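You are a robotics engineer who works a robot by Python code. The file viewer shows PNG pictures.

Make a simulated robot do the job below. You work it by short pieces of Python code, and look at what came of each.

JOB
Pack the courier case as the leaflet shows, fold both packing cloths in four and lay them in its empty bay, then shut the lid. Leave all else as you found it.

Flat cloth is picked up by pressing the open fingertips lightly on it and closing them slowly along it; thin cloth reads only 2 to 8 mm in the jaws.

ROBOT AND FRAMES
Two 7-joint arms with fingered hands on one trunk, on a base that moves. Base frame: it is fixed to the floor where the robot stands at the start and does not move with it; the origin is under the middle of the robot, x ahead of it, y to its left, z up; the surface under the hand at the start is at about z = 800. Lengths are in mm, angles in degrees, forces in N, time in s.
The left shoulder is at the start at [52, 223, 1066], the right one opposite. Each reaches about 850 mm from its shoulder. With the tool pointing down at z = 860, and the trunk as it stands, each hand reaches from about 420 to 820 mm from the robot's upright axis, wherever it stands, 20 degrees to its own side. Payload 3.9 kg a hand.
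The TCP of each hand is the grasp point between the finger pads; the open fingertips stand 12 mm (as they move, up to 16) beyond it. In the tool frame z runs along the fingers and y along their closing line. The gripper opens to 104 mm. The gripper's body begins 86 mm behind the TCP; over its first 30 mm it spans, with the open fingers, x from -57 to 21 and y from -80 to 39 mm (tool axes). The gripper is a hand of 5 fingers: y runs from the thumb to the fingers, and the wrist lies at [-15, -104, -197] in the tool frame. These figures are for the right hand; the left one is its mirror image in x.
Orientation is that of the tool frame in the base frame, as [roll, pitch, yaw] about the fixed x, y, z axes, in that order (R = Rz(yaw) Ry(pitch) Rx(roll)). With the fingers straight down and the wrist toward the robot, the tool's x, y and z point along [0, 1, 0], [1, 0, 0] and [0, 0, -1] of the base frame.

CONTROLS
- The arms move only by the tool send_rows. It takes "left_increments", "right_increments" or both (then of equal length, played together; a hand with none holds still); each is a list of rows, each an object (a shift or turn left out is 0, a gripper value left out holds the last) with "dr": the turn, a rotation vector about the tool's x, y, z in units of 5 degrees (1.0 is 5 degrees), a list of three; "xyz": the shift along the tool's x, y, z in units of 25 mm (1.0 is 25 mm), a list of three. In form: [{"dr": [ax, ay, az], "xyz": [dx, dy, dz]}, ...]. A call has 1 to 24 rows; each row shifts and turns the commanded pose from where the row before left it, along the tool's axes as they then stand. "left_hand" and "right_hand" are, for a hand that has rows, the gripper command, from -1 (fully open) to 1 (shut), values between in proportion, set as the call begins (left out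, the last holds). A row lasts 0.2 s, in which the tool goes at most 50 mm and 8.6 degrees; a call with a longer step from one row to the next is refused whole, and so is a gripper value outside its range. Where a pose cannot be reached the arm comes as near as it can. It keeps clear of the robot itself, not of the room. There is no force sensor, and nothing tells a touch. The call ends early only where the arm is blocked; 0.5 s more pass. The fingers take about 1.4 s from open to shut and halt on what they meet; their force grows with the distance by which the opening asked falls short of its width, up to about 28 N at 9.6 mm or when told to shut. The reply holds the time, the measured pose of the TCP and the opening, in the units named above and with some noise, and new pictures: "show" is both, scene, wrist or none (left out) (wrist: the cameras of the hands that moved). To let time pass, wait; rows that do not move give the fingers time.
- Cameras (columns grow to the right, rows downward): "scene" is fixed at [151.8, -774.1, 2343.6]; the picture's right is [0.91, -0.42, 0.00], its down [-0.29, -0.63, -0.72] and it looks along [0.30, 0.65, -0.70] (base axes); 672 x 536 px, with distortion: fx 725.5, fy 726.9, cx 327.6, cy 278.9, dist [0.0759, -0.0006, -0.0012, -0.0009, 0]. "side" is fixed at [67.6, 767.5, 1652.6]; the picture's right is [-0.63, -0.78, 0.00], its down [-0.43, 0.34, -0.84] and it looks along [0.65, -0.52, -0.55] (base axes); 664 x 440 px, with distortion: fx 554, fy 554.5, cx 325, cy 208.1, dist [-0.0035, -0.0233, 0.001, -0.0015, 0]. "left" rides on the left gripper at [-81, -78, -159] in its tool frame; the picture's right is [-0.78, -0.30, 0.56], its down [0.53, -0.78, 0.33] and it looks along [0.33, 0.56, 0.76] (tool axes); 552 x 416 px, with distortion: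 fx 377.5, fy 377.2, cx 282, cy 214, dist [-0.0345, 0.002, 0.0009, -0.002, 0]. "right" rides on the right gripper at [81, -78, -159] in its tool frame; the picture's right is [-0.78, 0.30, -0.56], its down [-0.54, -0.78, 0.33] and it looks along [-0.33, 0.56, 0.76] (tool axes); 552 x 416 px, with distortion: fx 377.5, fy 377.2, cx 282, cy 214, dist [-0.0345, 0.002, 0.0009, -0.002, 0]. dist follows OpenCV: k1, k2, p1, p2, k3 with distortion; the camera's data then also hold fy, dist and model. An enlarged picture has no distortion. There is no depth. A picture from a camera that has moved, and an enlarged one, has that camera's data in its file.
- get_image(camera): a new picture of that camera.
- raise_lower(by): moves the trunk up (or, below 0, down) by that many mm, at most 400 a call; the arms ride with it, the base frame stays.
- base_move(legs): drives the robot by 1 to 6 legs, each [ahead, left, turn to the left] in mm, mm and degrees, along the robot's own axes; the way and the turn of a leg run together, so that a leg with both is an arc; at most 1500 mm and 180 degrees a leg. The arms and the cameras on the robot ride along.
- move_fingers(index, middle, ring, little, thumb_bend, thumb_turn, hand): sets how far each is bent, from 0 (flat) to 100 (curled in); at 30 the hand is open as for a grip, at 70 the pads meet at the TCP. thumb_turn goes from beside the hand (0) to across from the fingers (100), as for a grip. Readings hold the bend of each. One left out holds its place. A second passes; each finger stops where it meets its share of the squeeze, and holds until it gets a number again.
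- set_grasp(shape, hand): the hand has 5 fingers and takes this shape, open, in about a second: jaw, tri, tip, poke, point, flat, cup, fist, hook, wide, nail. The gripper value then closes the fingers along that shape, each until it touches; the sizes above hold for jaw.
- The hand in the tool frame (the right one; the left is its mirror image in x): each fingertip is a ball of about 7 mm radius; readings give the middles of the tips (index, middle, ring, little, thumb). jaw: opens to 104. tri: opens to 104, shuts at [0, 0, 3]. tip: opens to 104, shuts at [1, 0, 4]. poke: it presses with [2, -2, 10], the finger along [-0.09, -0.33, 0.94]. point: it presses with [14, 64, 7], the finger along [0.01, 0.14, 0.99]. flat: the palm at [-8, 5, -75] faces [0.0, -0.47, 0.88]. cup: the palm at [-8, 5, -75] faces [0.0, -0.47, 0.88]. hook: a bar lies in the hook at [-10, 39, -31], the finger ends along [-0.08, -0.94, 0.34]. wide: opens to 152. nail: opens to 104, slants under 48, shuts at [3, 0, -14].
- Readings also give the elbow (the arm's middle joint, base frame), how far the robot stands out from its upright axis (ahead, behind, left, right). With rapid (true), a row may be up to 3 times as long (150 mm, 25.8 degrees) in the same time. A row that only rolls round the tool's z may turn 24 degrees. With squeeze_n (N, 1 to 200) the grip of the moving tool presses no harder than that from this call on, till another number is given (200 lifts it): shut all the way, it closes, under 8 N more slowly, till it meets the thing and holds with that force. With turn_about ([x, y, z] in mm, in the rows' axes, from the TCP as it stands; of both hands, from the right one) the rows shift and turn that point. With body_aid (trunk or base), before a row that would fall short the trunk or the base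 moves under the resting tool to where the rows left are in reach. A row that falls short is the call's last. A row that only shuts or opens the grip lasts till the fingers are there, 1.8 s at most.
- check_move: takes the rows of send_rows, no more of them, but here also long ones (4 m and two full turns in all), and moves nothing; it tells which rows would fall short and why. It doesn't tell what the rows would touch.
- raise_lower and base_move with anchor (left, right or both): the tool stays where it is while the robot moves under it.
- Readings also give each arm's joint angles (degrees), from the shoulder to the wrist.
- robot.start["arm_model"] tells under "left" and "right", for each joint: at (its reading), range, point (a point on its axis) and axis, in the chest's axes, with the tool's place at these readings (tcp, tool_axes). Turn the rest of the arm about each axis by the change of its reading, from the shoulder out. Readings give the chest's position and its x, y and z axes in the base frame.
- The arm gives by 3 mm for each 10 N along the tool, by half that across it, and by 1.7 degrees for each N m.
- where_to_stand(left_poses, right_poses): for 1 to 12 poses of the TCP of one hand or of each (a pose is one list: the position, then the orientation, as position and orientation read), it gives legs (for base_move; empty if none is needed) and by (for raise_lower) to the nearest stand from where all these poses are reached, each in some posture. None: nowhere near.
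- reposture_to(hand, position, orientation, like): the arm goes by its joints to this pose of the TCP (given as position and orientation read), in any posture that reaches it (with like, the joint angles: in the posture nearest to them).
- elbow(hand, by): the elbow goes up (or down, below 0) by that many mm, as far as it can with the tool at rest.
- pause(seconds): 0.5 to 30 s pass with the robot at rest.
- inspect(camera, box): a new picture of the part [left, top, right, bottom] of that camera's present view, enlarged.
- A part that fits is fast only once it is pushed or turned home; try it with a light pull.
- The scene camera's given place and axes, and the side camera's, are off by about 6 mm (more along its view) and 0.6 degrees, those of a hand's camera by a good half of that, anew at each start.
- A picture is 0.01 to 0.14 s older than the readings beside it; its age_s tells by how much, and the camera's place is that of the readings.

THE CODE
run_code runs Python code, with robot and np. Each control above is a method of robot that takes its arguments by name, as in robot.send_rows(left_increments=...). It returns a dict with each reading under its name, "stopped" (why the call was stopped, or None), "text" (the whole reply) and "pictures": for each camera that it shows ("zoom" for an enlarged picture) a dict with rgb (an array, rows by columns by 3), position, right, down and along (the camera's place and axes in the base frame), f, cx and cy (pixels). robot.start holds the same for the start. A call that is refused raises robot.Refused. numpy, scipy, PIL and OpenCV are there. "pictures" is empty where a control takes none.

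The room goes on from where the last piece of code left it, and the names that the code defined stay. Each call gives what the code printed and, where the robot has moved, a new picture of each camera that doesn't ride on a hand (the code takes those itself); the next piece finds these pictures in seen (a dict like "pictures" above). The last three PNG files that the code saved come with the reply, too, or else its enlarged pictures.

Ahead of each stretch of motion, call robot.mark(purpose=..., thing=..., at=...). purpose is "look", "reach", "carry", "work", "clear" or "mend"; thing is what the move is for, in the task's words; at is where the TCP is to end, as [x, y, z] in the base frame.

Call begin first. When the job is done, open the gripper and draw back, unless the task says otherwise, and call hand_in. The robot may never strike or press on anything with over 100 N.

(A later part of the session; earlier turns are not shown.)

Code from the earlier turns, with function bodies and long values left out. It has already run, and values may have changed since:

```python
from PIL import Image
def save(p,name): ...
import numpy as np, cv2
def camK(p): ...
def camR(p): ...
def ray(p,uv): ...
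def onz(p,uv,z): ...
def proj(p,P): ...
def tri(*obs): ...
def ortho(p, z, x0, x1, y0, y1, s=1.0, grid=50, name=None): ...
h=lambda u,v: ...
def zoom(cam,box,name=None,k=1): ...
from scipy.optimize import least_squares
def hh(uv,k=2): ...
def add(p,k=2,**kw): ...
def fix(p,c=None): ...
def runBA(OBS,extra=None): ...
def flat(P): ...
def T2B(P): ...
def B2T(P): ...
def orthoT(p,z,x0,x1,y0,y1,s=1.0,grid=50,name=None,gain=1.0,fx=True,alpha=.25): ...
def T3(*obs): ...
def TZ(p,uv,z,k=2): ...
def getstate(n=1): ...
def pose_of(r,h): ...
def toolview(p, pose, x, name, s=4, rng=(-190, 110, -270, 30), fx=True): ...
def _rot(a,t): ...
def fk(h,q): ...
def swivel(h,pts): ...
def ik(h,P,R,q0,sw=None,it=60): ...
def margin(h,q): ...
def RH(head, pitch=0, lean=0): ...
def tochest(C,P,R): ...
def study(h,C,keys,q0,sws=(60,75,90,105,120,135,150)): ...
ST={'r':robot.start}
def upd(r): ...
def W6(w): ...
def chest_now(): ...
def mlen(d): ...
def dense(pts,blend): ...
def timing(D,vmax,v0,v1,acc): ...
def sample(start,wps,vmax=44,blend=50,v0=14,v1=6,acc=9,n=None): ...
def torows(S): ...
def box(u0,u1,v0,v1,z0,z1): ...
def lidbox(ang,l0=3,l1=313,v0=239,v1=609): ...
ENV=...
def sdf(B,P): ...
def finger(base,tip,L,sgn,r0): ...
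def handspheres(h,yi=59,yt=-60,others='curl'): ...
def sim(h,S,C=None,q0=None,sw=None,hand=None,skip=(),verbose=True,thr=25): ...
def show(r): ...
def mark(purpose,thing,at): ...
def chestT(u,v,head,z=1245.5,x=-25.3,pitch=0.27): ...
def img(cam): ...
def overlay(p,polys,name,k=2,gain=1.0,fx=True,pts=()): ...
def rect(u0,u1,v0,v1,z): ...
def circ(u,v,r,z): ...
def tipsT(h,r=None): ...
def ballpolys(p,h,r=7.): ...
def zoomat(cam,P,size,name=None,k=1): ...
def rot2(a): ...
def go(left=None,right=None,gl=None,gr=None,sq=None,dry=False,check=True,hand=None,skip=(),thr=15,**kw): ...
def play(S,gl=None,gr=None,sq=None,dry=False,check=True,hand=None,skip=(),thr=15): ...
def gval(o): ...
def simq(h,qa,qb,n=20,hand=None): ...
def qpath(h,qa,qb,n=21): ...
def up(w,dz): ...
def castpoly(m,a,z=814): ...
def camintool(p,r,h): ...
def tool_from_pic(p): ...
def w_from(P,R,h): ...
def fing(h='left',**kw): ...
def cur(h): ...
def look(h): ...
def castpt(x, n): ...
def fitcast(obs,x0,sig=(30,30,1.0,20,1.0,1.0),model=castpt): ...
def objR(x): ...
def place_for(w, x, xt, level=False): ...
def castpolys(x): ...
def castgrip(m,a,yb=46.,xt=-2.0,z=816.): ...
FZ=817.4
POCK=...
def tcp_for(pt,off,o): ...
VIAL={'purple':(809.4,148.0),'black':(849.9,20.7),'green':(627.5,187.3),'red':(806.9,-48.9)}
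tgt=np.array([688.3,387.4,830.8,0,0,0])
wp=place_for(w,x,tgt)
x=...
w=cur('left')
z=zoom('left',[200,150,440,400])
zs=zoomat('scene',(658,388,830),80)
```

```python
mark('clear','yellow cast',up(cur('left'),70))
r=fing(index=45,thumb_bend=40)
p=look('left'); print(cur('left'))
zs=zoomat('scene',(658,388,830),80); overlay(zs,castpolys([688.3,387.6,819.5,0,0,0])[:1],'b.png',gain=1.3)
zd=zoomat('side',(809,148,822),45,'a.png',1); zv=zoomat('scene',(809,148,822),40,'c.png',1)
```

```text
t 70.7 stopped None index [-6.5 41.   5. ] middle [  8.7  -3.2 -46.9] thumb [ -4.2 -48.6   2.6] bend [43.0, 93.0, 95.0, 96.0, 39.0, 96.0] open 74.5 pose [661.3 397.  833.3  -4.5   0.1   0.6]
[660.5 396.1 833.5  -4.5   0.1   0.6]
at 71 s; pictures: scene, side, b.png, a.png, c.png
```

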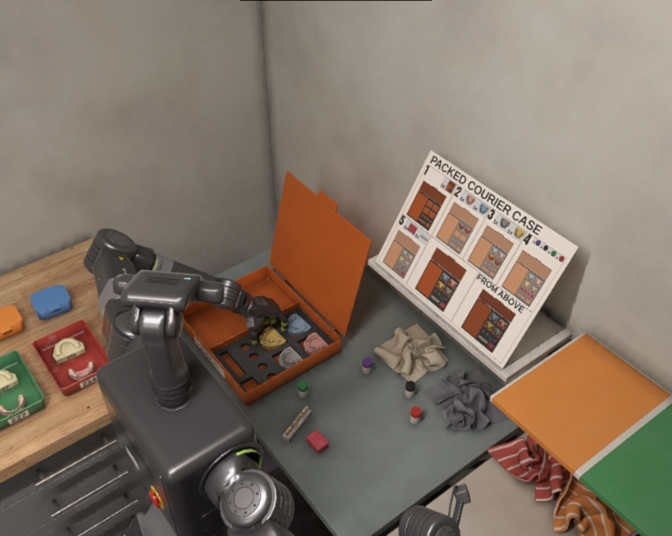

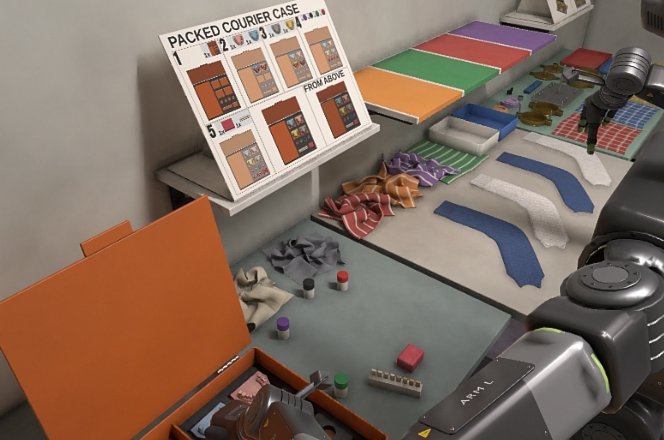

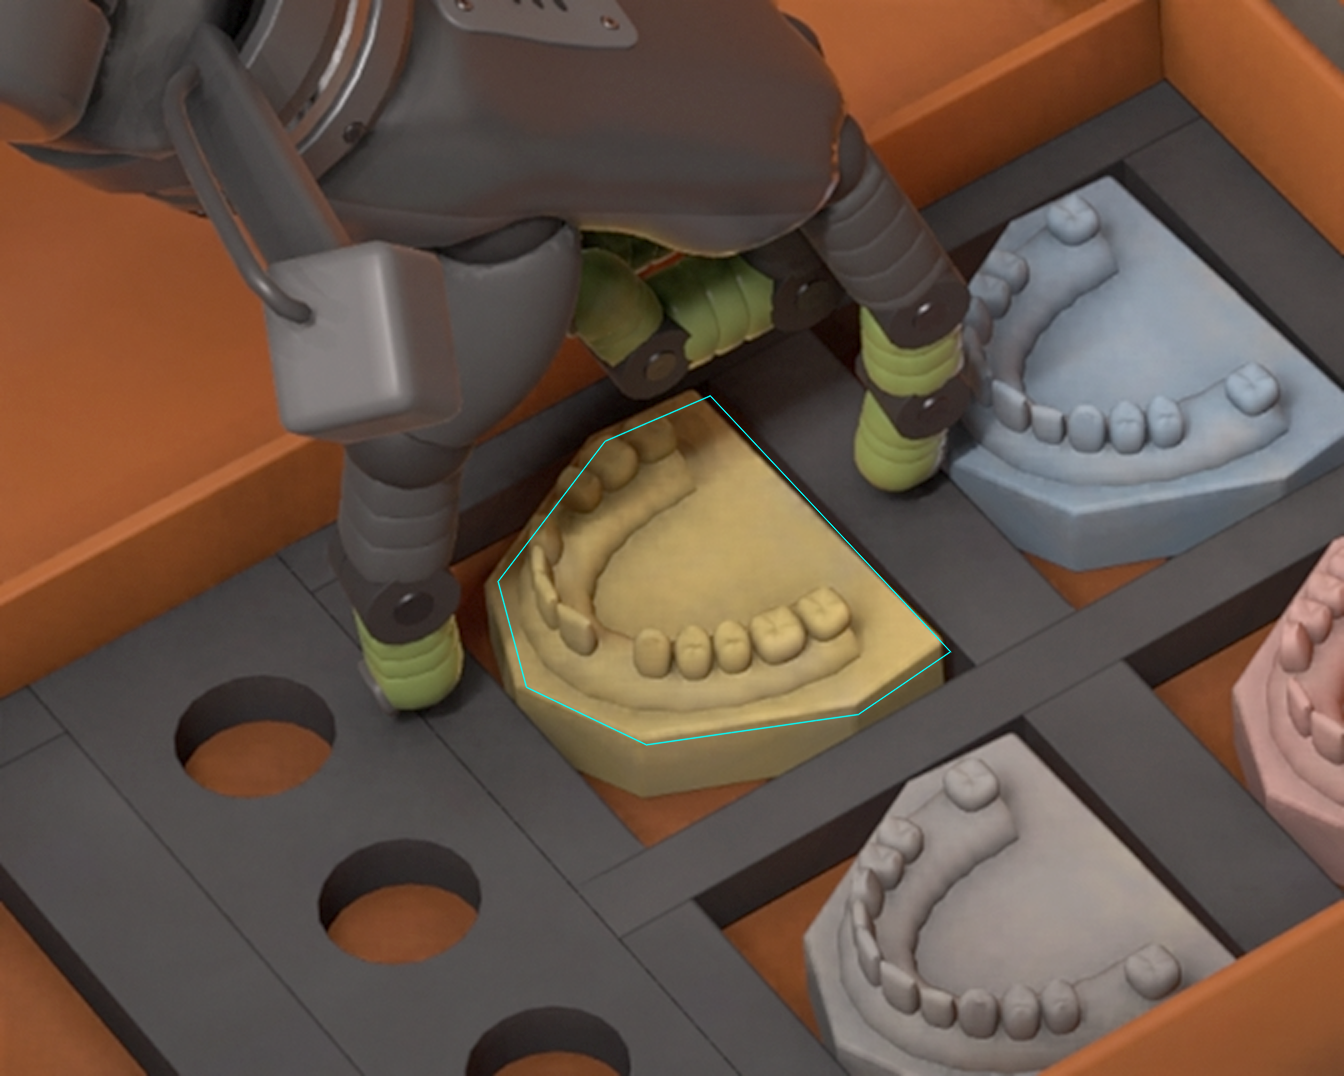

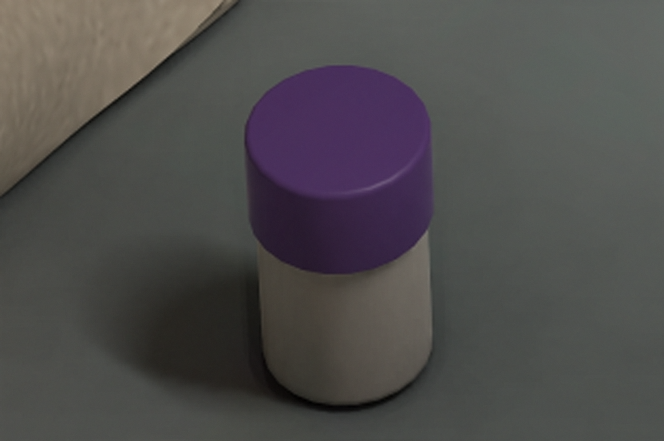

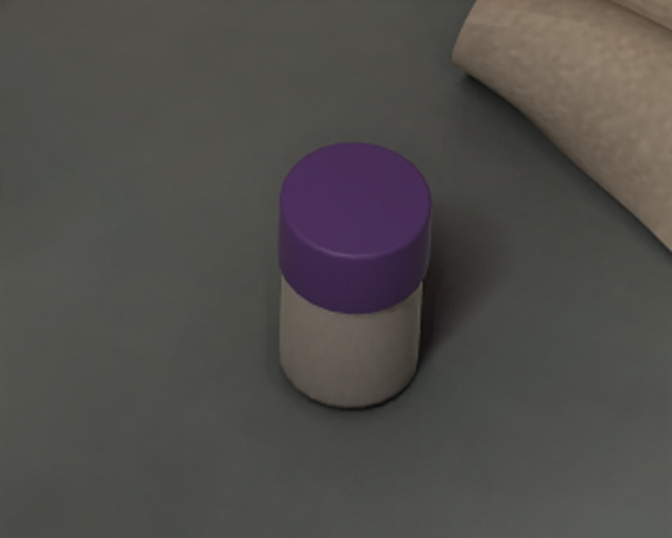

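```python
def cylpts(top,ax,r,h0,h1,n=48):
    ax=np.array(ax,float);ax/=np.linalg.norm(ax); a=np.cross(ax,[0,1,0]);a/=np.linalg.norm(a);b=np.cross(ax,a); t=np.linspace(0,2*np.pi,n,endpoint=False)
    ring=r*(np.outer(np.cos(t),a)+np.outer(np.sin(t),b)); return np.vstack([top-ax*h0+ring,top-ax*h1+ring])
def vialaxis(x): return np.array([np.tan(np.radians(x[3])),np.tan(np.radians(x[4])),1.])
VP=dict(rc=12.7,rb=11.9,hc=14.,H=41.)
def vialparts(x):
    ax=vialaxis(x); t=np.array(x[:3])
    return [np.vstack([cylpts(t,ax,VP['rc'],.8,VP['hc']),cylpts(t,ax,VP['rc']-.8,0,1)]),np.vstack([cylpts(t,ax,VP['rb'],VP['hc'],VP['H']-1.5),cylpts(t,ax,VP['rb']-1.5,VP['H']-2,VP['H'])])]
def hulls(q,parts): return [cv2.convexHull(proj(q,T2B(P)).astype(np.float32))[:,0].astype(float) for P in parts]
def polydist(H,X):
    a=H; e=np.roll(H,-1,0)-H; L=np.linalg.norm(e,axis=1); k=L>1e-6; a=a[k]; e=e[k]/L[k,None]; n=np.c_[e[:,1],-e[:,0]]
    if ((H.mean(0)-a)*n).sum(1).mean()>0: n=-n
    return ((X[:,None]-a[None])*n[None]).sum(2).max(1)
def edgefit(pics,x0,sig,partsfn=vialparts,rng=(9,5,3),minG=7,mask=None):
    x=np.array(x0,float); x0=x.copy()
    data=[(fix(p),cv2.GaussianBlur(cv2.cvtColor(p['rgb'],cv2.COLOR_RGB2LAB).astype(np.float32),(0,0),1.0),p) for p in pics]
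    for R_ in rng:
        ob=[]
        for q,im,p in data:
            Hs=hulls(q,partsfn(x))
            for i,H in enumerate(Hs):
                Hc=np.vstack([H,H[:1]]); s=np.r_[0,np.cumsum(np.linalg.norm(np.diff(Hc,axis=0),axis=1))]; ss=np.arange(0,s[-1],4.)
                f=lambda t:np.c_[np.interp(t%s[-1],s,Hc[:,0]),np.interp(t%s[-1],s,Hc[:,1])]
                X=f(ss); tg=f(ss+2)-f(ss-2); tg/=np.linalg.norm(tg,axis=1)[:,None]; nn=np.c_[tg[:,1],-tg[:,0]]
                keep=np.ones(len(X),bool)
                for j in range(i): keep&=polydist(Hs[j],X)>4
                X=X[keep];nn=nn[keep]
                if not len(X): continue
                d=np.arange(-R_-1,R_+1.01,.5); G=X[:,None]+nn[:,None]*d[None,:,None]
                V=cv2.remap(im,G[...,0].astype(np.float32),G[...,1].astype(np.float32),cv2.INTER_LINEAR,borderMode=cv2.BORDER_REPLICATE)
                g=np.linalg.norm(V[:,4:]-V[:,:-4],axis=2); k=g.argmax(1); ok=(g.max(1)>minG)&(k>0)&(k<g.shape[1]-1)
                Y=(X+nn*d[2:-2][k][:,None])[ok]
                if mask is not None: Y=Y[mask(p,Y)]
                ob.append((q,i,Y))
        def res(xx):
            parts=partsfn(xx); r=[(xx-x0)/np.array(sig)]
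            for q,i,Y in ob:
                if len(Y): r.append(polydist(hulls(q,[parts[i]])[0],Y)*.6)
            return np.concatenate(r)
        s=least_squares(res,x,loss='cauchy',f_scale=1.0,diff_step=None,x_scale=1.0,jac=lambda xx:np.array([(res(xx+e*.05)-res(xx-e*.05))/.1 for e in np.eye(len(xx))]).T); x=s.x
    print('edgefit',x,'n',len(s.fun),'inl',int((np.abs(s.fun)<1).sum())); return x
def drawhulls(p,parts,name,extra=(),gain=1.3,k=2):
    overlay(p,extra,name,k=k,gain=gain); im=np.array(Image.open(name))
    for H in hulls(fix(p),parts): cv2.polylines(im,[np.round(((H+.5)*k-.5)*8).astype(np.int32)],True,(255,255,0),1,cv2.LINE_AA,3)
    Image.fromarray(im).save(name)
xv=edgefit([zd,zv],[809.4,148,842.5,0,0],[3,3,3,.2,.2],rng=(12,6,3),minG=4)
drawhulls(zd,vialparts(xv),'b.png',k=1)
HOLE={'purple':(587.7,275.1),'black':(587.7,319.3),'green':(587.7,363.6),'red':(587.7,407.8)}
gv=np.array([*VIAL['purple'],839,-12,0,0.]); w=cur('left')
wps=[up(w,70),up(gv,70)+[-25,10,0,0,0,0],up(gv,28)]
kw=dict(vmax=44,v0=16,v1=8,acc=11,blend=45)
sim('left',np.vstack([sample(w,wps,**kw),gv]),hand=handspheres('left',30,-30),thr=18,skip=('table','foam'))
mark('reach','purple vial',gv)
r=go(left=wps,gl=gval(46),**kw)
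p=look('left'); print(cur('left'),r['left_fingertips'][0],r['left_fingertips'][4])
z=zoomat('left',(*VIAL['purple'],830),170); drawhulls(z,vialparts([*VIAL['purple'],842.5,0,0]),'a.png',ballpolys(z,'left',6.5))
```

```text
edgefit [809.8 147.6 841.3   0.4   0. ] n 377 inl 286
left n=12 margin(15, 'j3', 3) fails[] q_end [  83   32 -118   82   46  -35   70] {'lid/curled': (16.5, 8), 'vpurple/index': (8.4, 12), 'vpurple/thumb': (9.6, 12), 'beigecloth/index': (7.6, 12)}
t=73.4 rows=11 stopped=None
 left: [808.9 146.1 865.5 -12.   -0.2   0.1] err [-0.5 -1.9 -1.5 -0.  -0.2  0.1] open 46.4 q [  76   36 -102   85   47  -45   59] sw 98 elbow [ 521.   394.1 1172. ]
[808.8 145.7 865.5 -11.9  -0.1   0.1] [0.4, 30.1, 4.1] [0.5, -30.2, 2.6]
at 73 s; pictures: scene, side, b.png, a.png
```

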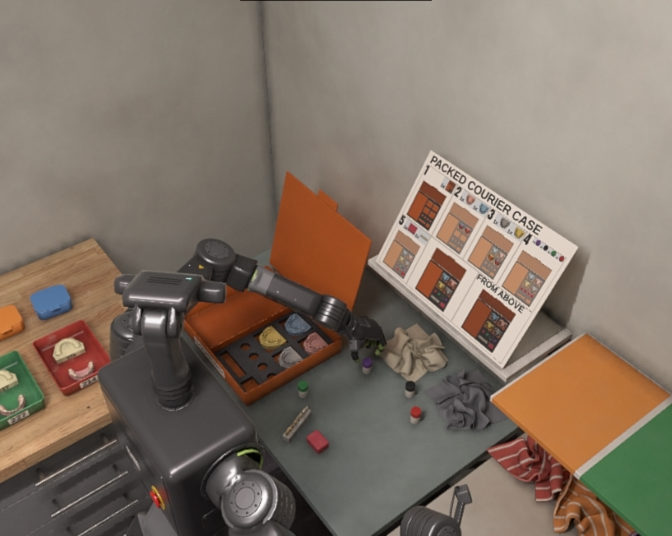

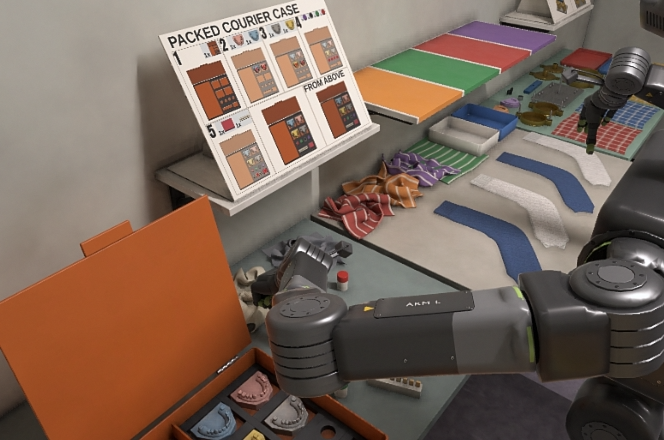

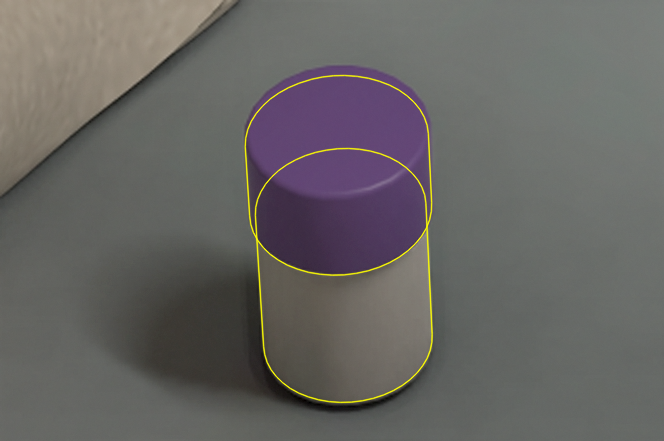

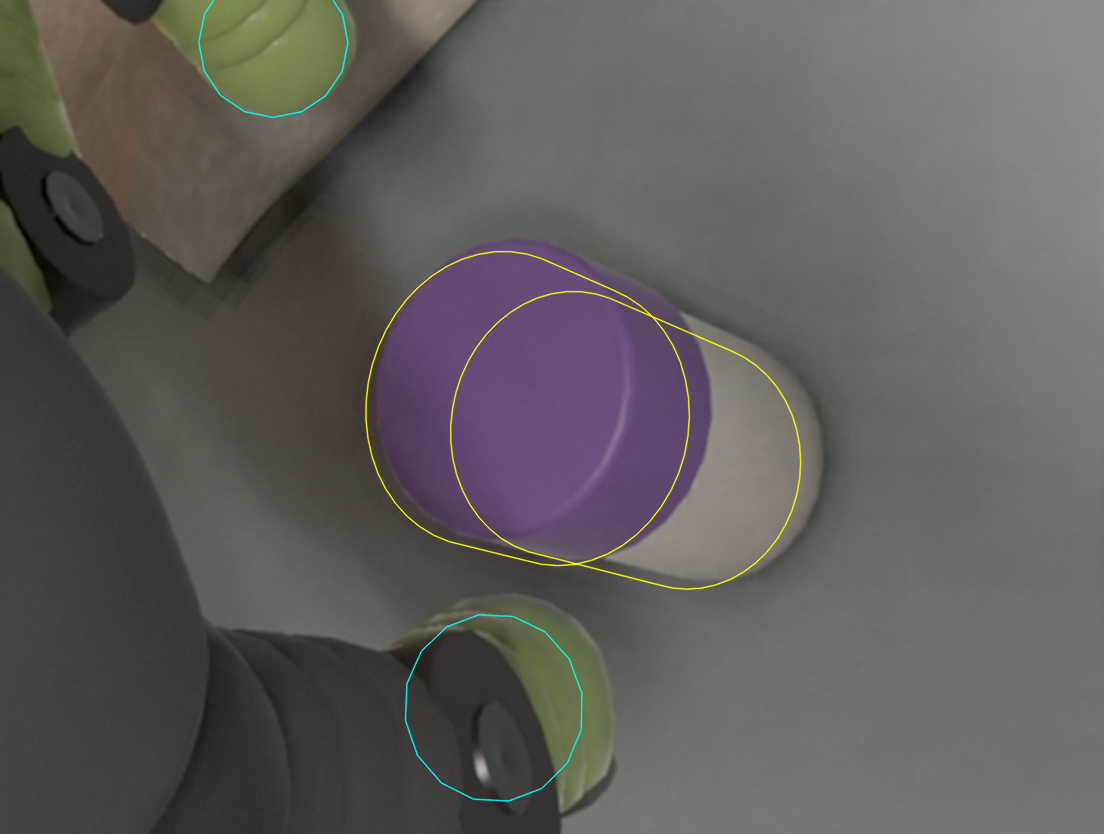

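```python
def vp2(x):
    VP.update(rc=x[3],rb=x[4],hc=x[5],H=x[6]); return vialparts([x[0],x[1],x[2],0,0])
xx=edgefit([zd,zv],[809.6,147.8,842.6,12.7,11.9,15.3,42.3],[3,3,3,1,1,2,2],partsfn=vp2,rng=(8,5,3),minG=4); vp2(xx); print(VP)
VT=xx[2]
xv=edgefit([z],[809.6,146.5,VT,0,0],[3,3,.1,.1,.1],rng=(8,5,3),minG=3)
drawhulls(z,vialparts(xv),'b.png')
gv=np.array([xv[0],xv[1],839,-12,0,0.]); gv[:3]+=RH(-12)@np.array([-0.3,0,0])
r=go(left=[up(gv,12),gv],vmax=13,v0=10,v1=5)
r=robot.send_rows(left_increments=[{}],left_hand=1.0,squeeze_n=7.5); upd(r); print(r['time_s'],r['left_opening'],r['left_fingertips'])
p=look('left'); print(cur('left'))
z=zoomat('left',(*VIAL['purple'],828),170); xv=edgefit([z],xv,[3,3,.3,3,3],rng=(8,5,3),minG=3); drawhulls(z,vialparts(xv),'a.png',ballpolys(z,'left',6.5))
```

```text
edgefit [809.6 147.6 843.2  12.9  12.   15.4  43.1] n 496 inl 484
{'rc': np.float64(12.887257520408413), 'rb': np.float64(12.002364283629902), 'hc': np.float64(15.363931395106086), 'H': np.float64(43.149789018454186)}
edgefit [809.2 146.4 842.6  -0.4  -0. ] n 194 inl 190
t=75.0 rows=3 stopped=None
 left: [810.1 147.6 838.1 -12.1  -0.1   0.1] err [ 1.   1.5 -0.9 -0.1 -0.1  0.1] open 46.4 q [  73   35 -102   82   44  -42   59] sw 98 elbow [ 518.6  388.  1160.1]
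77.0 23.5 [[-1.5, 18.3, 3.7], [9.1, -2.9, -50.5], [24.9, -6.6, -60.0], [35.8, -8.5, -66.1], [0.1, -17.3, 3.7]]
[809.3 148.6 837.4 -11.9  -0.1   0. ]
edgefit [810.6 148.7 841.    0.3  -0.2] n 189 inl 183
at 77 s; pictures: scene, side, b.png, a.png
```

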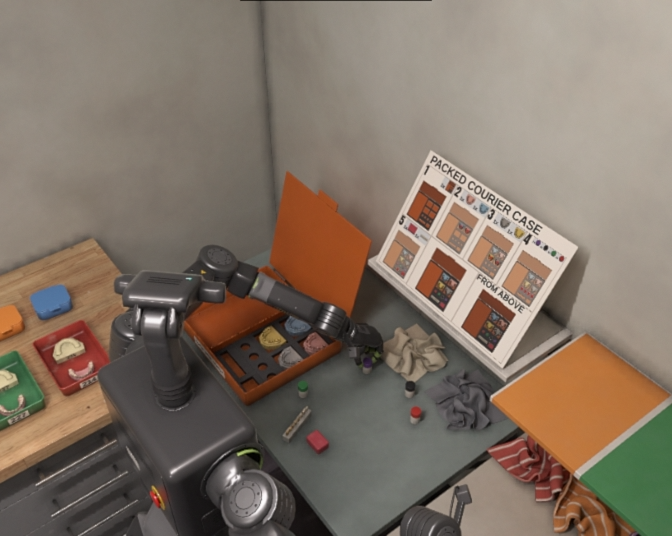

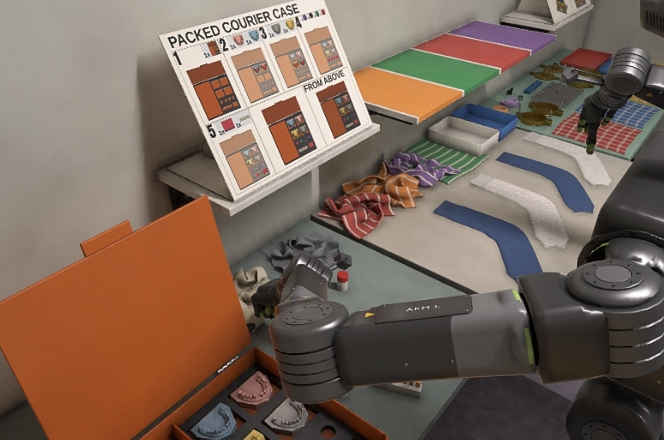

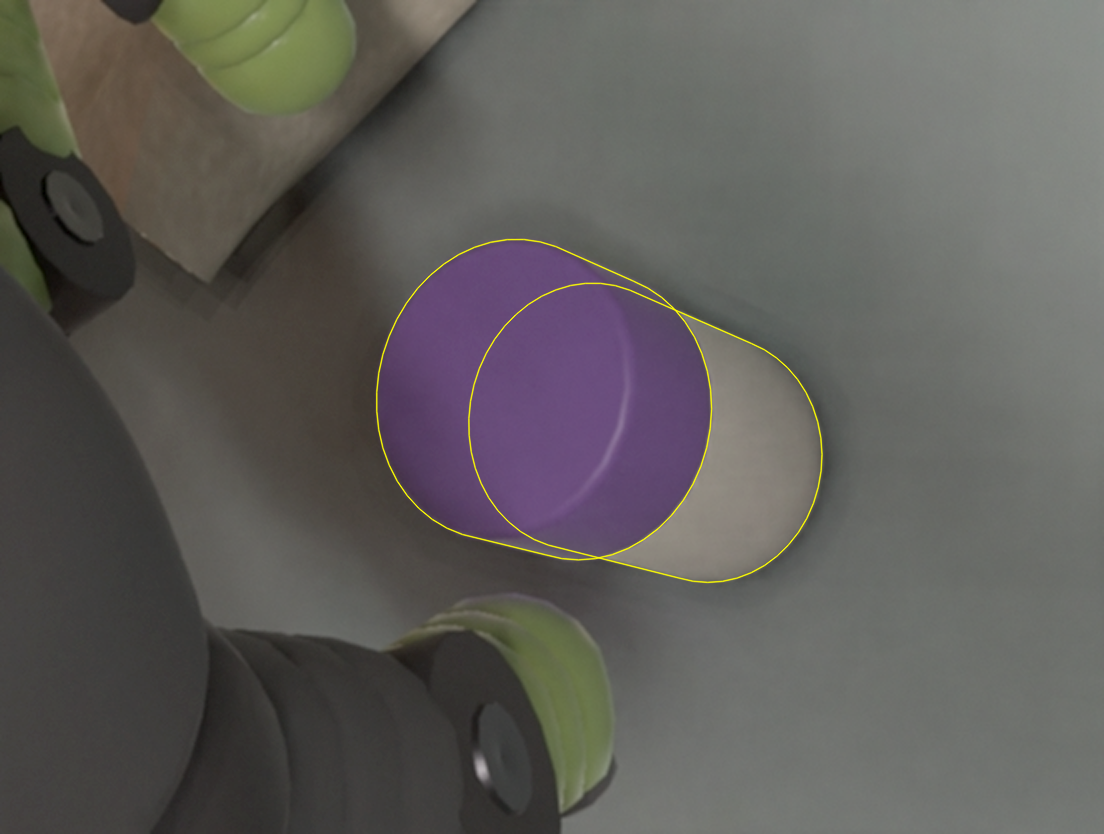

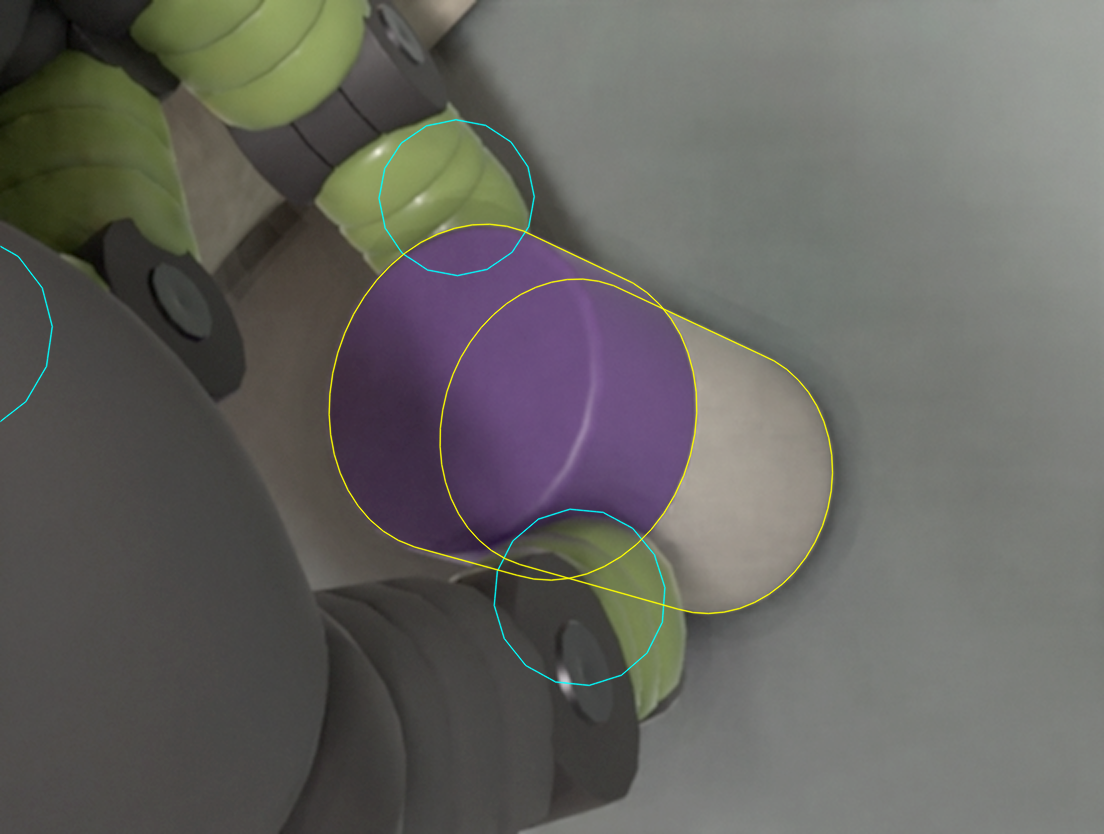

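```python
def vialcarry(name,xv,head=-12):
    w=cur('left'); off=RH(head)@RH(*w[3:]).T@(np.array(xv[:3])-vialaxis(xv)*VP['H']-w[:3])
    wp=np.r_[np.array([*HOLE[name],FZ+7])-off,head,0,0]
    a=w.copy();a[2]=912; b=wp.copy(); b[2]=915
    wps=[a,b,wp]; kw=dict(vmax=42,v0=12,v1=7,acc=10,blend=32)
    sim('left',sample(w,wps,**kw),hand=handspheres('left',19,-19),thr=15,skip=('table','foam','v'+name))
    mark('carry',name+' vial',up(wp,-19)); ENV.pop('v'+name,None)
    r=go(left=wps,**kw); return vialcheck(name,np.r_[wp[:3]+off+[0,0,VP['H']],0,0])
def holeparts(x): return [np.array(circ48(a+x[0],b+x[1],13.0,FZ)) for a,b in HOLES_VIS]
def circ48(u,v,r,z): return [(u+r*np.cos(t),v+r*np.sin(t),z) for t in np.linspace(0,2*np.pi,48,endpoint=False)]
def vialcheck(name,x0):
    global HOLES_VIS,z,zs
    p=look('left'); print(cur('left'),ST['r']['left_opening'])
    z=zoom('left',[235,165,435,345]); zs=zoomat('scene',(*HOLE[name],838),50)
    xa=edgefit([z],x0,[3,3,1.5,3,3],rng=(12,7,4,3),minG=4)
    HOLES_VIS=[HOLE[name]]
    Hs=hulls(fix(z),vialparts(xa)); tp=[proj(fix(z),T2B(t)) for t in tipsT('left')[[0,4]]]
    msk=lambda p_,Y:(polydist(Hs[0],Y)>5)&(polydist(Hs[1],Y)>5)&(np.linalg.norm(Y-tp[0],axis=1)>45)&(np.linalg.norm(Y-tp[1],axis=1)>55) if len(Y) else np.zeros(0,bool)
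    dh=edgefit([z],[0,0],[2,2],partsfn=holeparts,rng=(8,5,3),minG=3,mask=msk)
    bot=np.array(xa[:3])-vialaxis(xa)*VP['H']; print('bottom',bot,'hole',np.array(HOLE[name])+dh,'need',np.array(HOLE[name])+dh-bot[:2])
    drawhulls(z,vialparts(xa)+holeparts(dh),'a.png')
    xs=edgefit([zs],xa,[2,2,.5,1,1],rng=(7,4,3),minG=4); drawhulls(zs,vialparts(xs)+holeparts([0,0]),'b.png')
    return xa,dh
xa,dh=vialcarry('purple',xv)
```

```text
left n=12 margin(13, 'j4', 9) fails[] q_end [ 29  77 -65 128  25 -46  59] {}
t=80.6 rows=12 stopped=None
 left: [588.8 275.2 865.2 -12.1  -0.1   0.1] err [ 2.2  0.3  1.2 -0.1 -0.1  0.1] open 22.2 q [  69   77 -108  128   21  -44   71] sw 107 elbow [ 335.5  533.3 1206.5]
[587.  275.4 866.2 -12.1  -0.1   0.1] 22.2
edgefit [587.7 275.4 871.3  -0.4  -0.2] n 137 inl 133
edgefit [-0.5 -0.2] n 41 inl 41
bottom [588.  275.5 828.1] hole [587.2 274.9] need [-0.7 -0.7]
edgefit [588.  275.2 871.4  -0.3  -0.1] n 188 inl 174
at 81 s; pictures: scene, side, a.png, b.png
```

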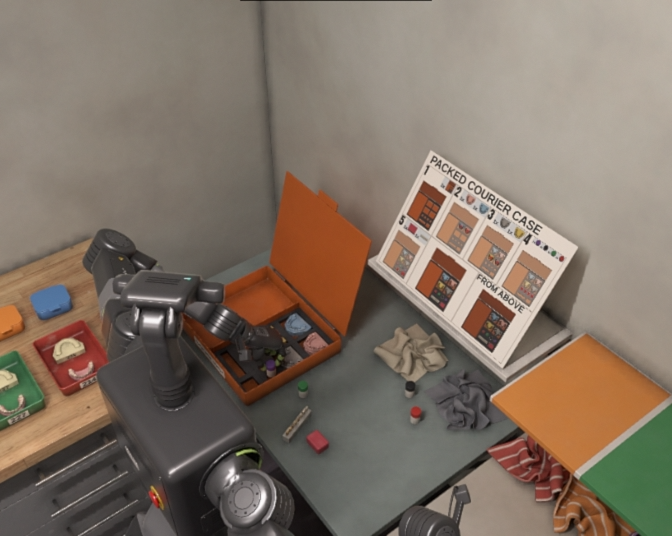

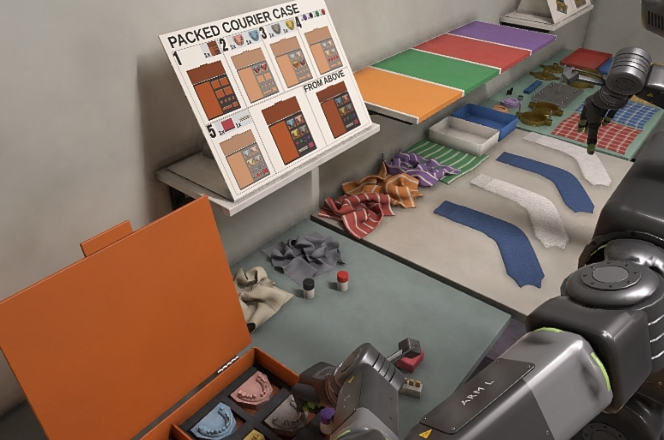

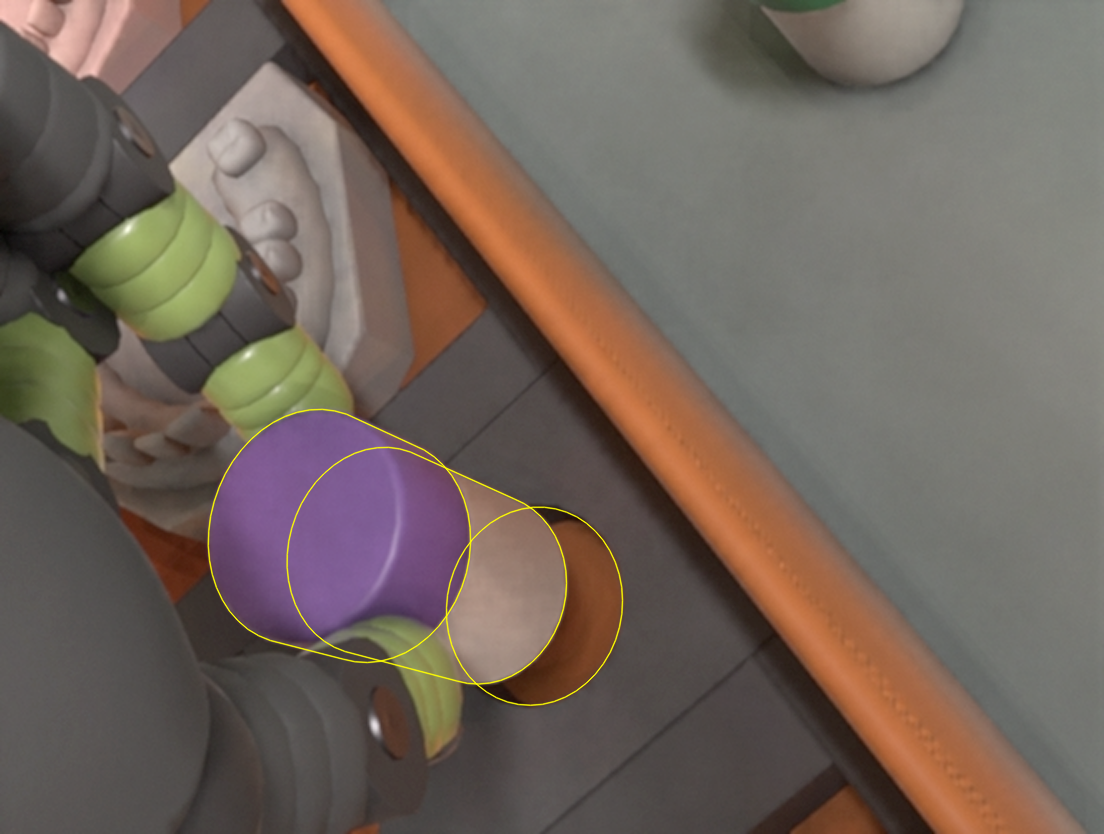

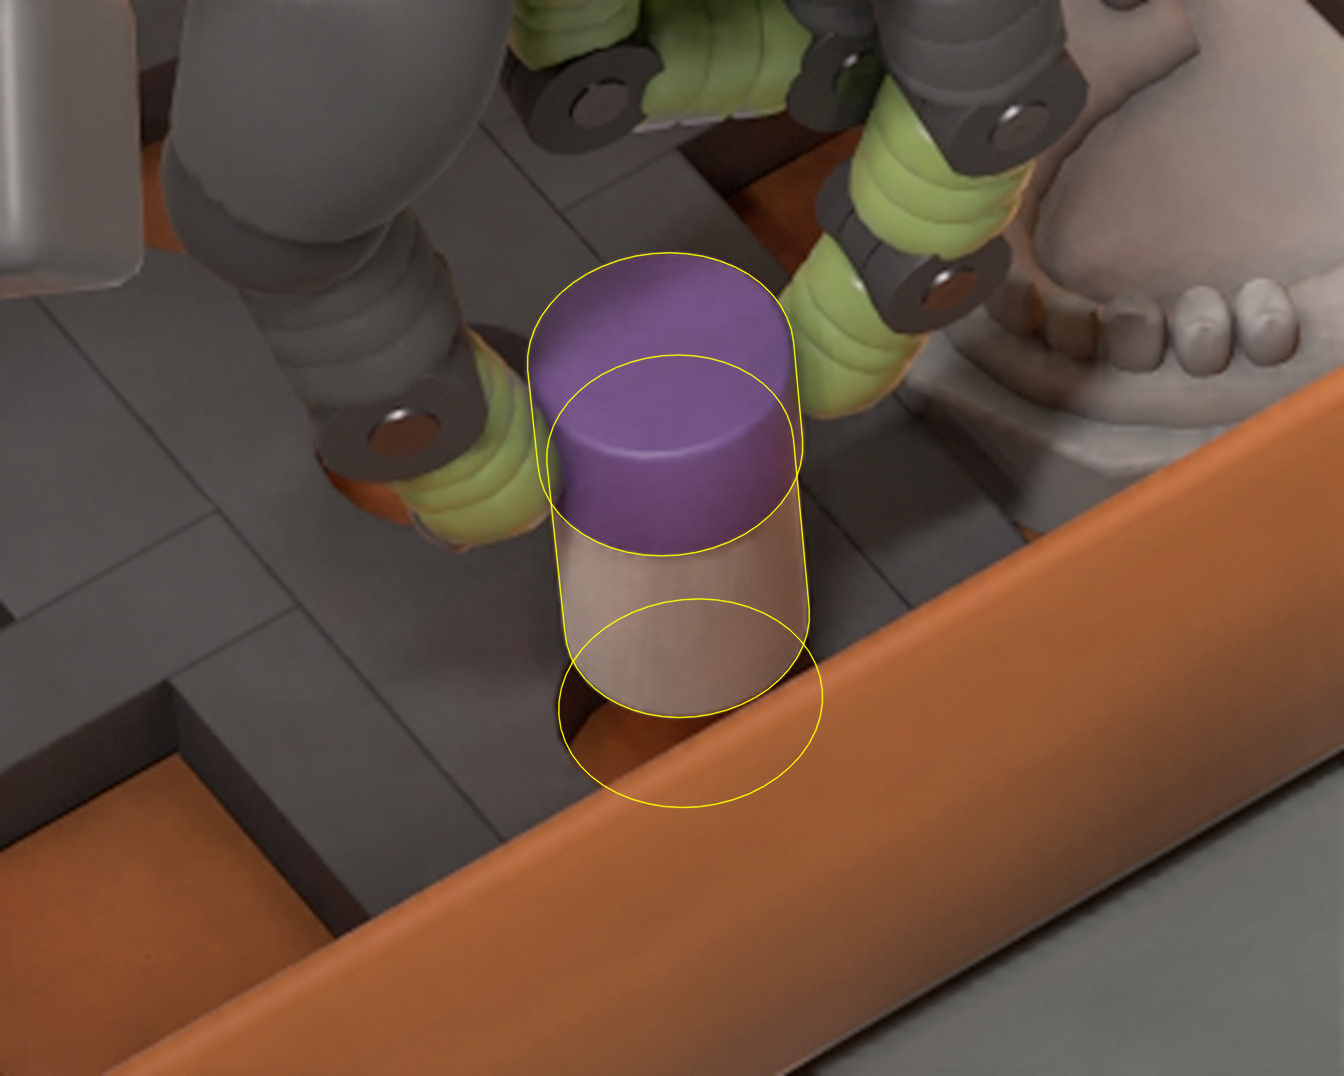

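```python
def vialin(name,xa,dh,f=.85):
    w=cur('left'); bot=np.array(xa[:3])-vialaxis(xa)*VP['H']; d=(np.array(HOLE[name])+dh-bot[:2])*f
    a=w+[d[0],d[1],-(bot[2]-FZ)*.5,0,0,0]; b=w+[d[0],d[1],804.9-bot[2],0,0,0]
    r=go(left=[a,b],vmax=6,v0=6,v1=4,blend=2)
    p=look('left'); print(cur('left'))
    z=zoom('left',[235,165,435,345]); x=edgefit([z],[*HOLE[name],848,0,0],[3,3,3,3,3],rng=(10,6,3),minG=4); drawhulls(z,vialparts(x),'a.png')
    return cur('left')[2]-b[2]
e=vialin('purple',xa,dh); print(e)
```

```text
t=81.6 rows=4 stopped=None
 left: [588.8 273.3 844.2 -12.    0.   -0.1] err [ 2.4 -1.6  1.2  0.1  0.1 -0.2] open 22.2 q [  66   75 -108  125   16  -42   74] sw 109 elbow [ 344.7  527.  1195.5]
[588.7 274.7 843.9 -12.1   0.   -0. ]
edgefit [589.3 274.7 849.3  -2.5  -2. ] n 111 inl 103
0.9193800506033085
at 82 s; pictures: scene, side, a.png
```

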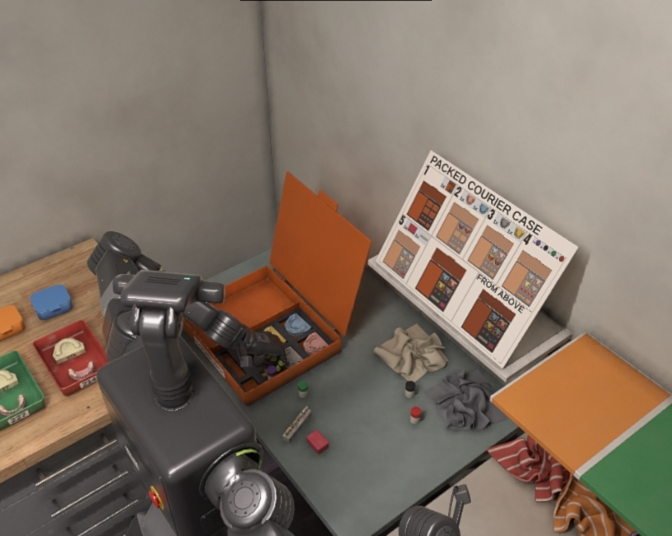

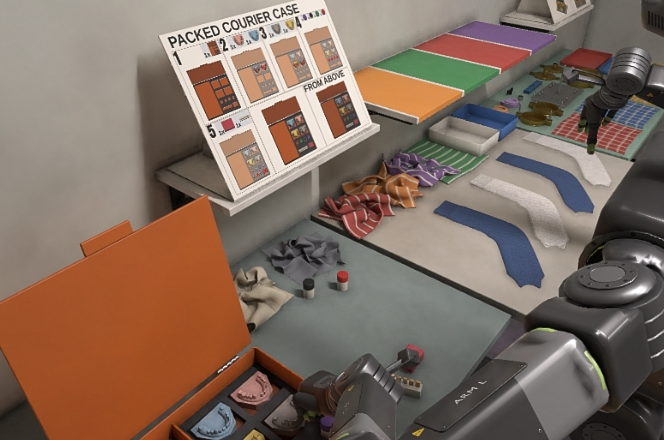

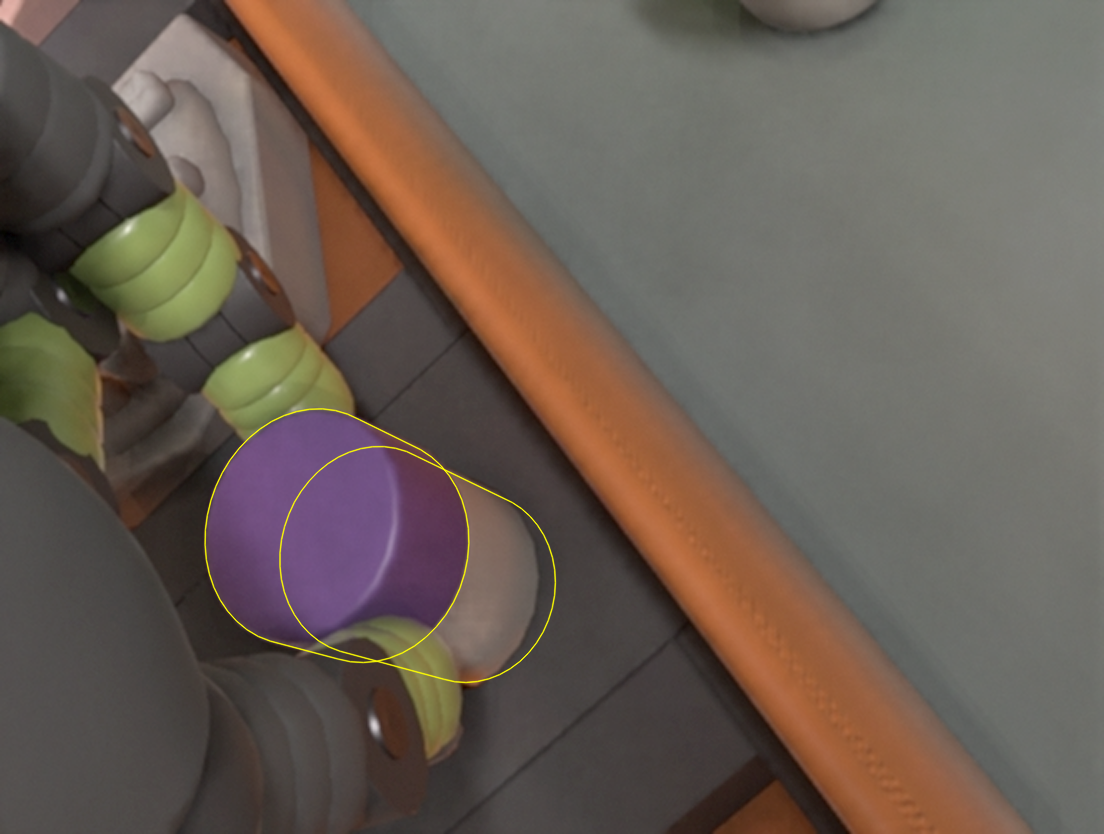

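```python
def grip(h,g,sq=None):
    a={h+'_increments':[{}],h+'_hand':float(g)}
    if sq: a['squeeze_n']=sq
    r=robot.send_rows(**a); upd(r); t=np.array(r[h+'_fingertips']); print('t',r['time_s'],r['stopped'],'open',r[h+'_opening'],t[0],t[4]); return r
def vialreach(name,head=-12):
    global z
    gv=np.array([*VIAL[name],838.5,head,0,0.]); w=cur('left'); a=w.copy(); a[2]=890; b=up(gv,58); d=(w-gv)[:2]; b[:2]+=d/np.linalg.norm(d)*12
    wps=[a,b,up(gv,25)]; kw=dict(vmax=44,v0=16,v1=8,acc=11,blend=35)
    sim('left',np.vstack([sample(w,wps,**kw),gv]),hand=handspheres('left',30,-30),thr=12,skip=('table','foam','v'+name))
    mark('reach',name+' vial',gv)
    r=go(left=wps,**kw); p=look('left'); print(cur('left'))
    z=zoomat('left',(*VIAL[name],830),170); xv=edgefit([z],[*VIAL[name],842.8,0,0],[3,3,.1,.1,.1],rng=(14,8,5,3),minG=3); drawhulls(z,vialparts(xv),'c.png',ballpolys(z,'left',6.5))
    return xv
def vialgrab(name,xv,head=-12):
    global z
    c=(np.array(xv[:2])+np.array(VIAL[name]))/2
    gv=np.array([c[0],c[1],838.5,head,0,0.])
    r=go(left=[up(gv,12),gv],vmax=13,v0=10,v1=5); grip('left',1,7.5)
    p=look('left'); print(cur('left'))
    z=zoomat('left',(*VIAL[name],828),170); xv=edgefit([z],xv,[3,3,.5,3,3],rng=(12,8,5,3),minG=3); drawhulls(z,vialparts(xv),'c.png',ballpolys(z,'left',6.5)); return xv
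mark('clear','purple vial',up(cur('left'),50))
grip('left',gval(46),15)
xv=vialreach('black')
zs=zoomat('scene',(600,320,830),110,'b.png')
```

```text
t 83.3 None open 45.5 [-0.8 29.6  3.8] [  0.2 -31.5   2.4]
left n=13 margin(15, 'j4', 2) fails[] q_end [  80   10 -115   61   55  -38   66] {'cright/index': (10.7, 0), 'beigecloth/index': (4.2, 13), 'greycloth/index': (-8.6, 13)}
t=86.9 rows=12 stopped=None
 left: [847.5  18.9 863.7 -12.   -0.1   0. ] err [-2.4 -1.8  0.2 -0.  -0.1  0. ] open 45.6 q [ 75  14 -99  66  49 -48  59] sw 94 elbow [ 570.   274.7 1156.5]
[848.4  19.4 863.8 -11.9  -0.1   0. ]
edgefit [850.   20.4 842.2  -0.   -0.1] n 194 inl 187
at 87 s; pictures: scene, side, c.png, b.png
```

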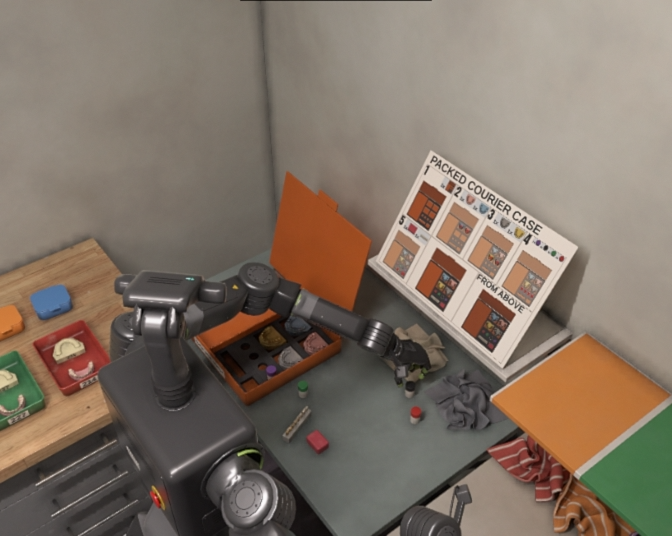

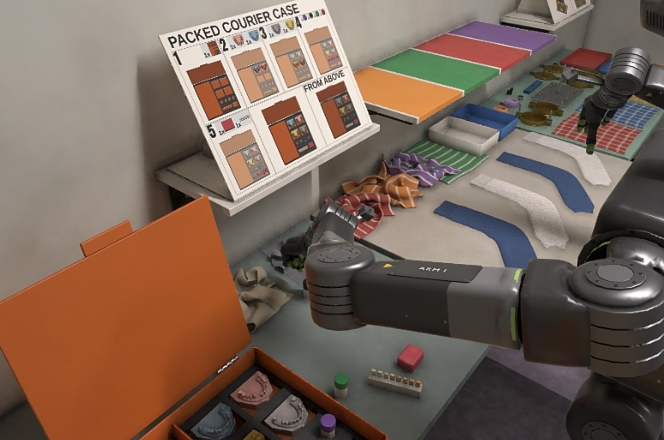

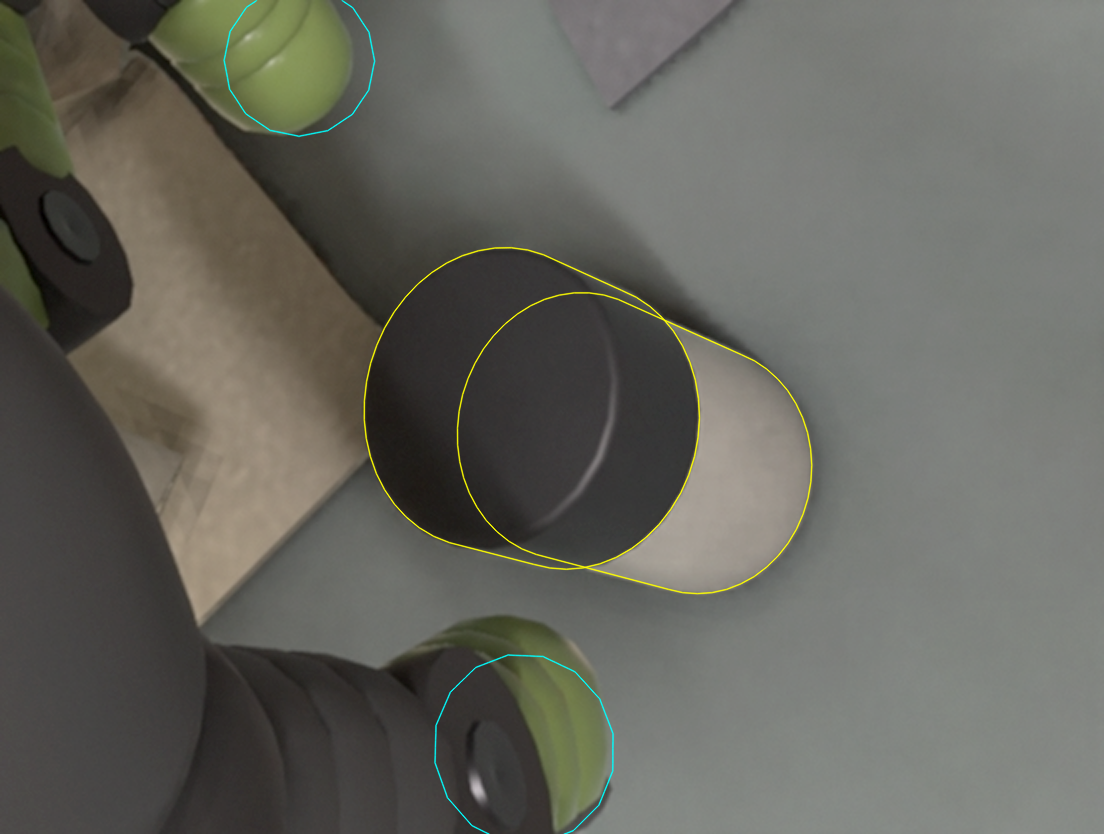

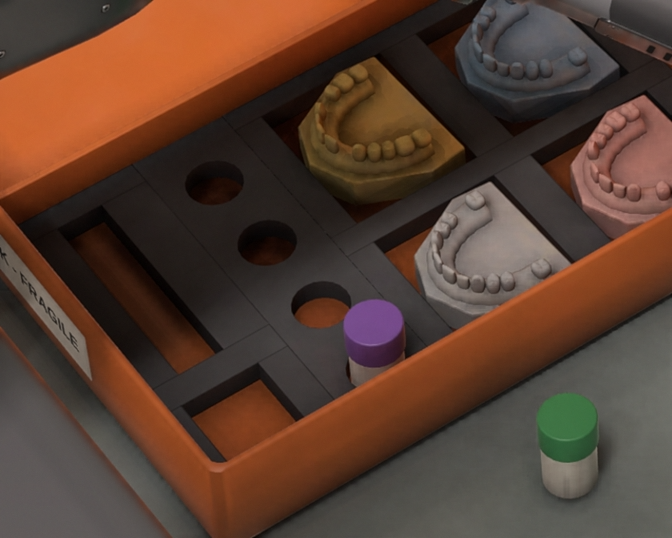

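```python
xv=vialgrab('black',xv)
if ST['r']['left_opening']>18: xa,dh=vialcarry('black',xv)
```

```text
t=87.9 rows=3 stopped=None
 left: [849.6  21.9 838.6 -12.5   0.3   0. ] err [-0.3  1.4  0.1 -0.5  0.3  0. ] open 45.6 q [  73   13 -101   62   48  -44   59] sw 95 elbow [ 562.4  272.6 1148.8]
t 89.5 None open 22.3 [ 0.9 17.8  3.1] [ -0.5 -18.5   2.9]
[849.4  22.  839.1 -12.5   0.3  -0.1]
edgefit [850.3  19.8 843.5   0.1  -0.2] n 201 inl 195
left n=15 margin(15, 'j4', 12) fails[] q_end [ -9  76 -23 124  35 -42  42] {'beigecloth/index': (0.8, 0), 'greycloth/index': (-5.2, 0)}
t=93.7 rows=15 stopped=None
 left: [589.6 319.7 862.9 -11.9  -0.1   0. ] err [ 2.6 -1.5 -0.3  0.1 -0.1  0. ] open 0.0 q [  69   83 -108  124   26  -36   63] sw 110 elbow [ 308.3  539.  1218.7]
[588.5 319.4 863.  -11.9  -0.   -0. ] 0.0
edgefit [585.5 319.9 869.2   4.4   8.1] n 89 inl 69
edgefit [0. 0.] n 2 inl 2
bottom [582.1 313.8 826.1] hole [587.7 319.3] need [5.6 5.5]
edgefit [585.1 319.3 869.2   4.9  13.1] n 41 inl 30
at 94 s; pictures: scene, side, c.png, a.png, b.png
```

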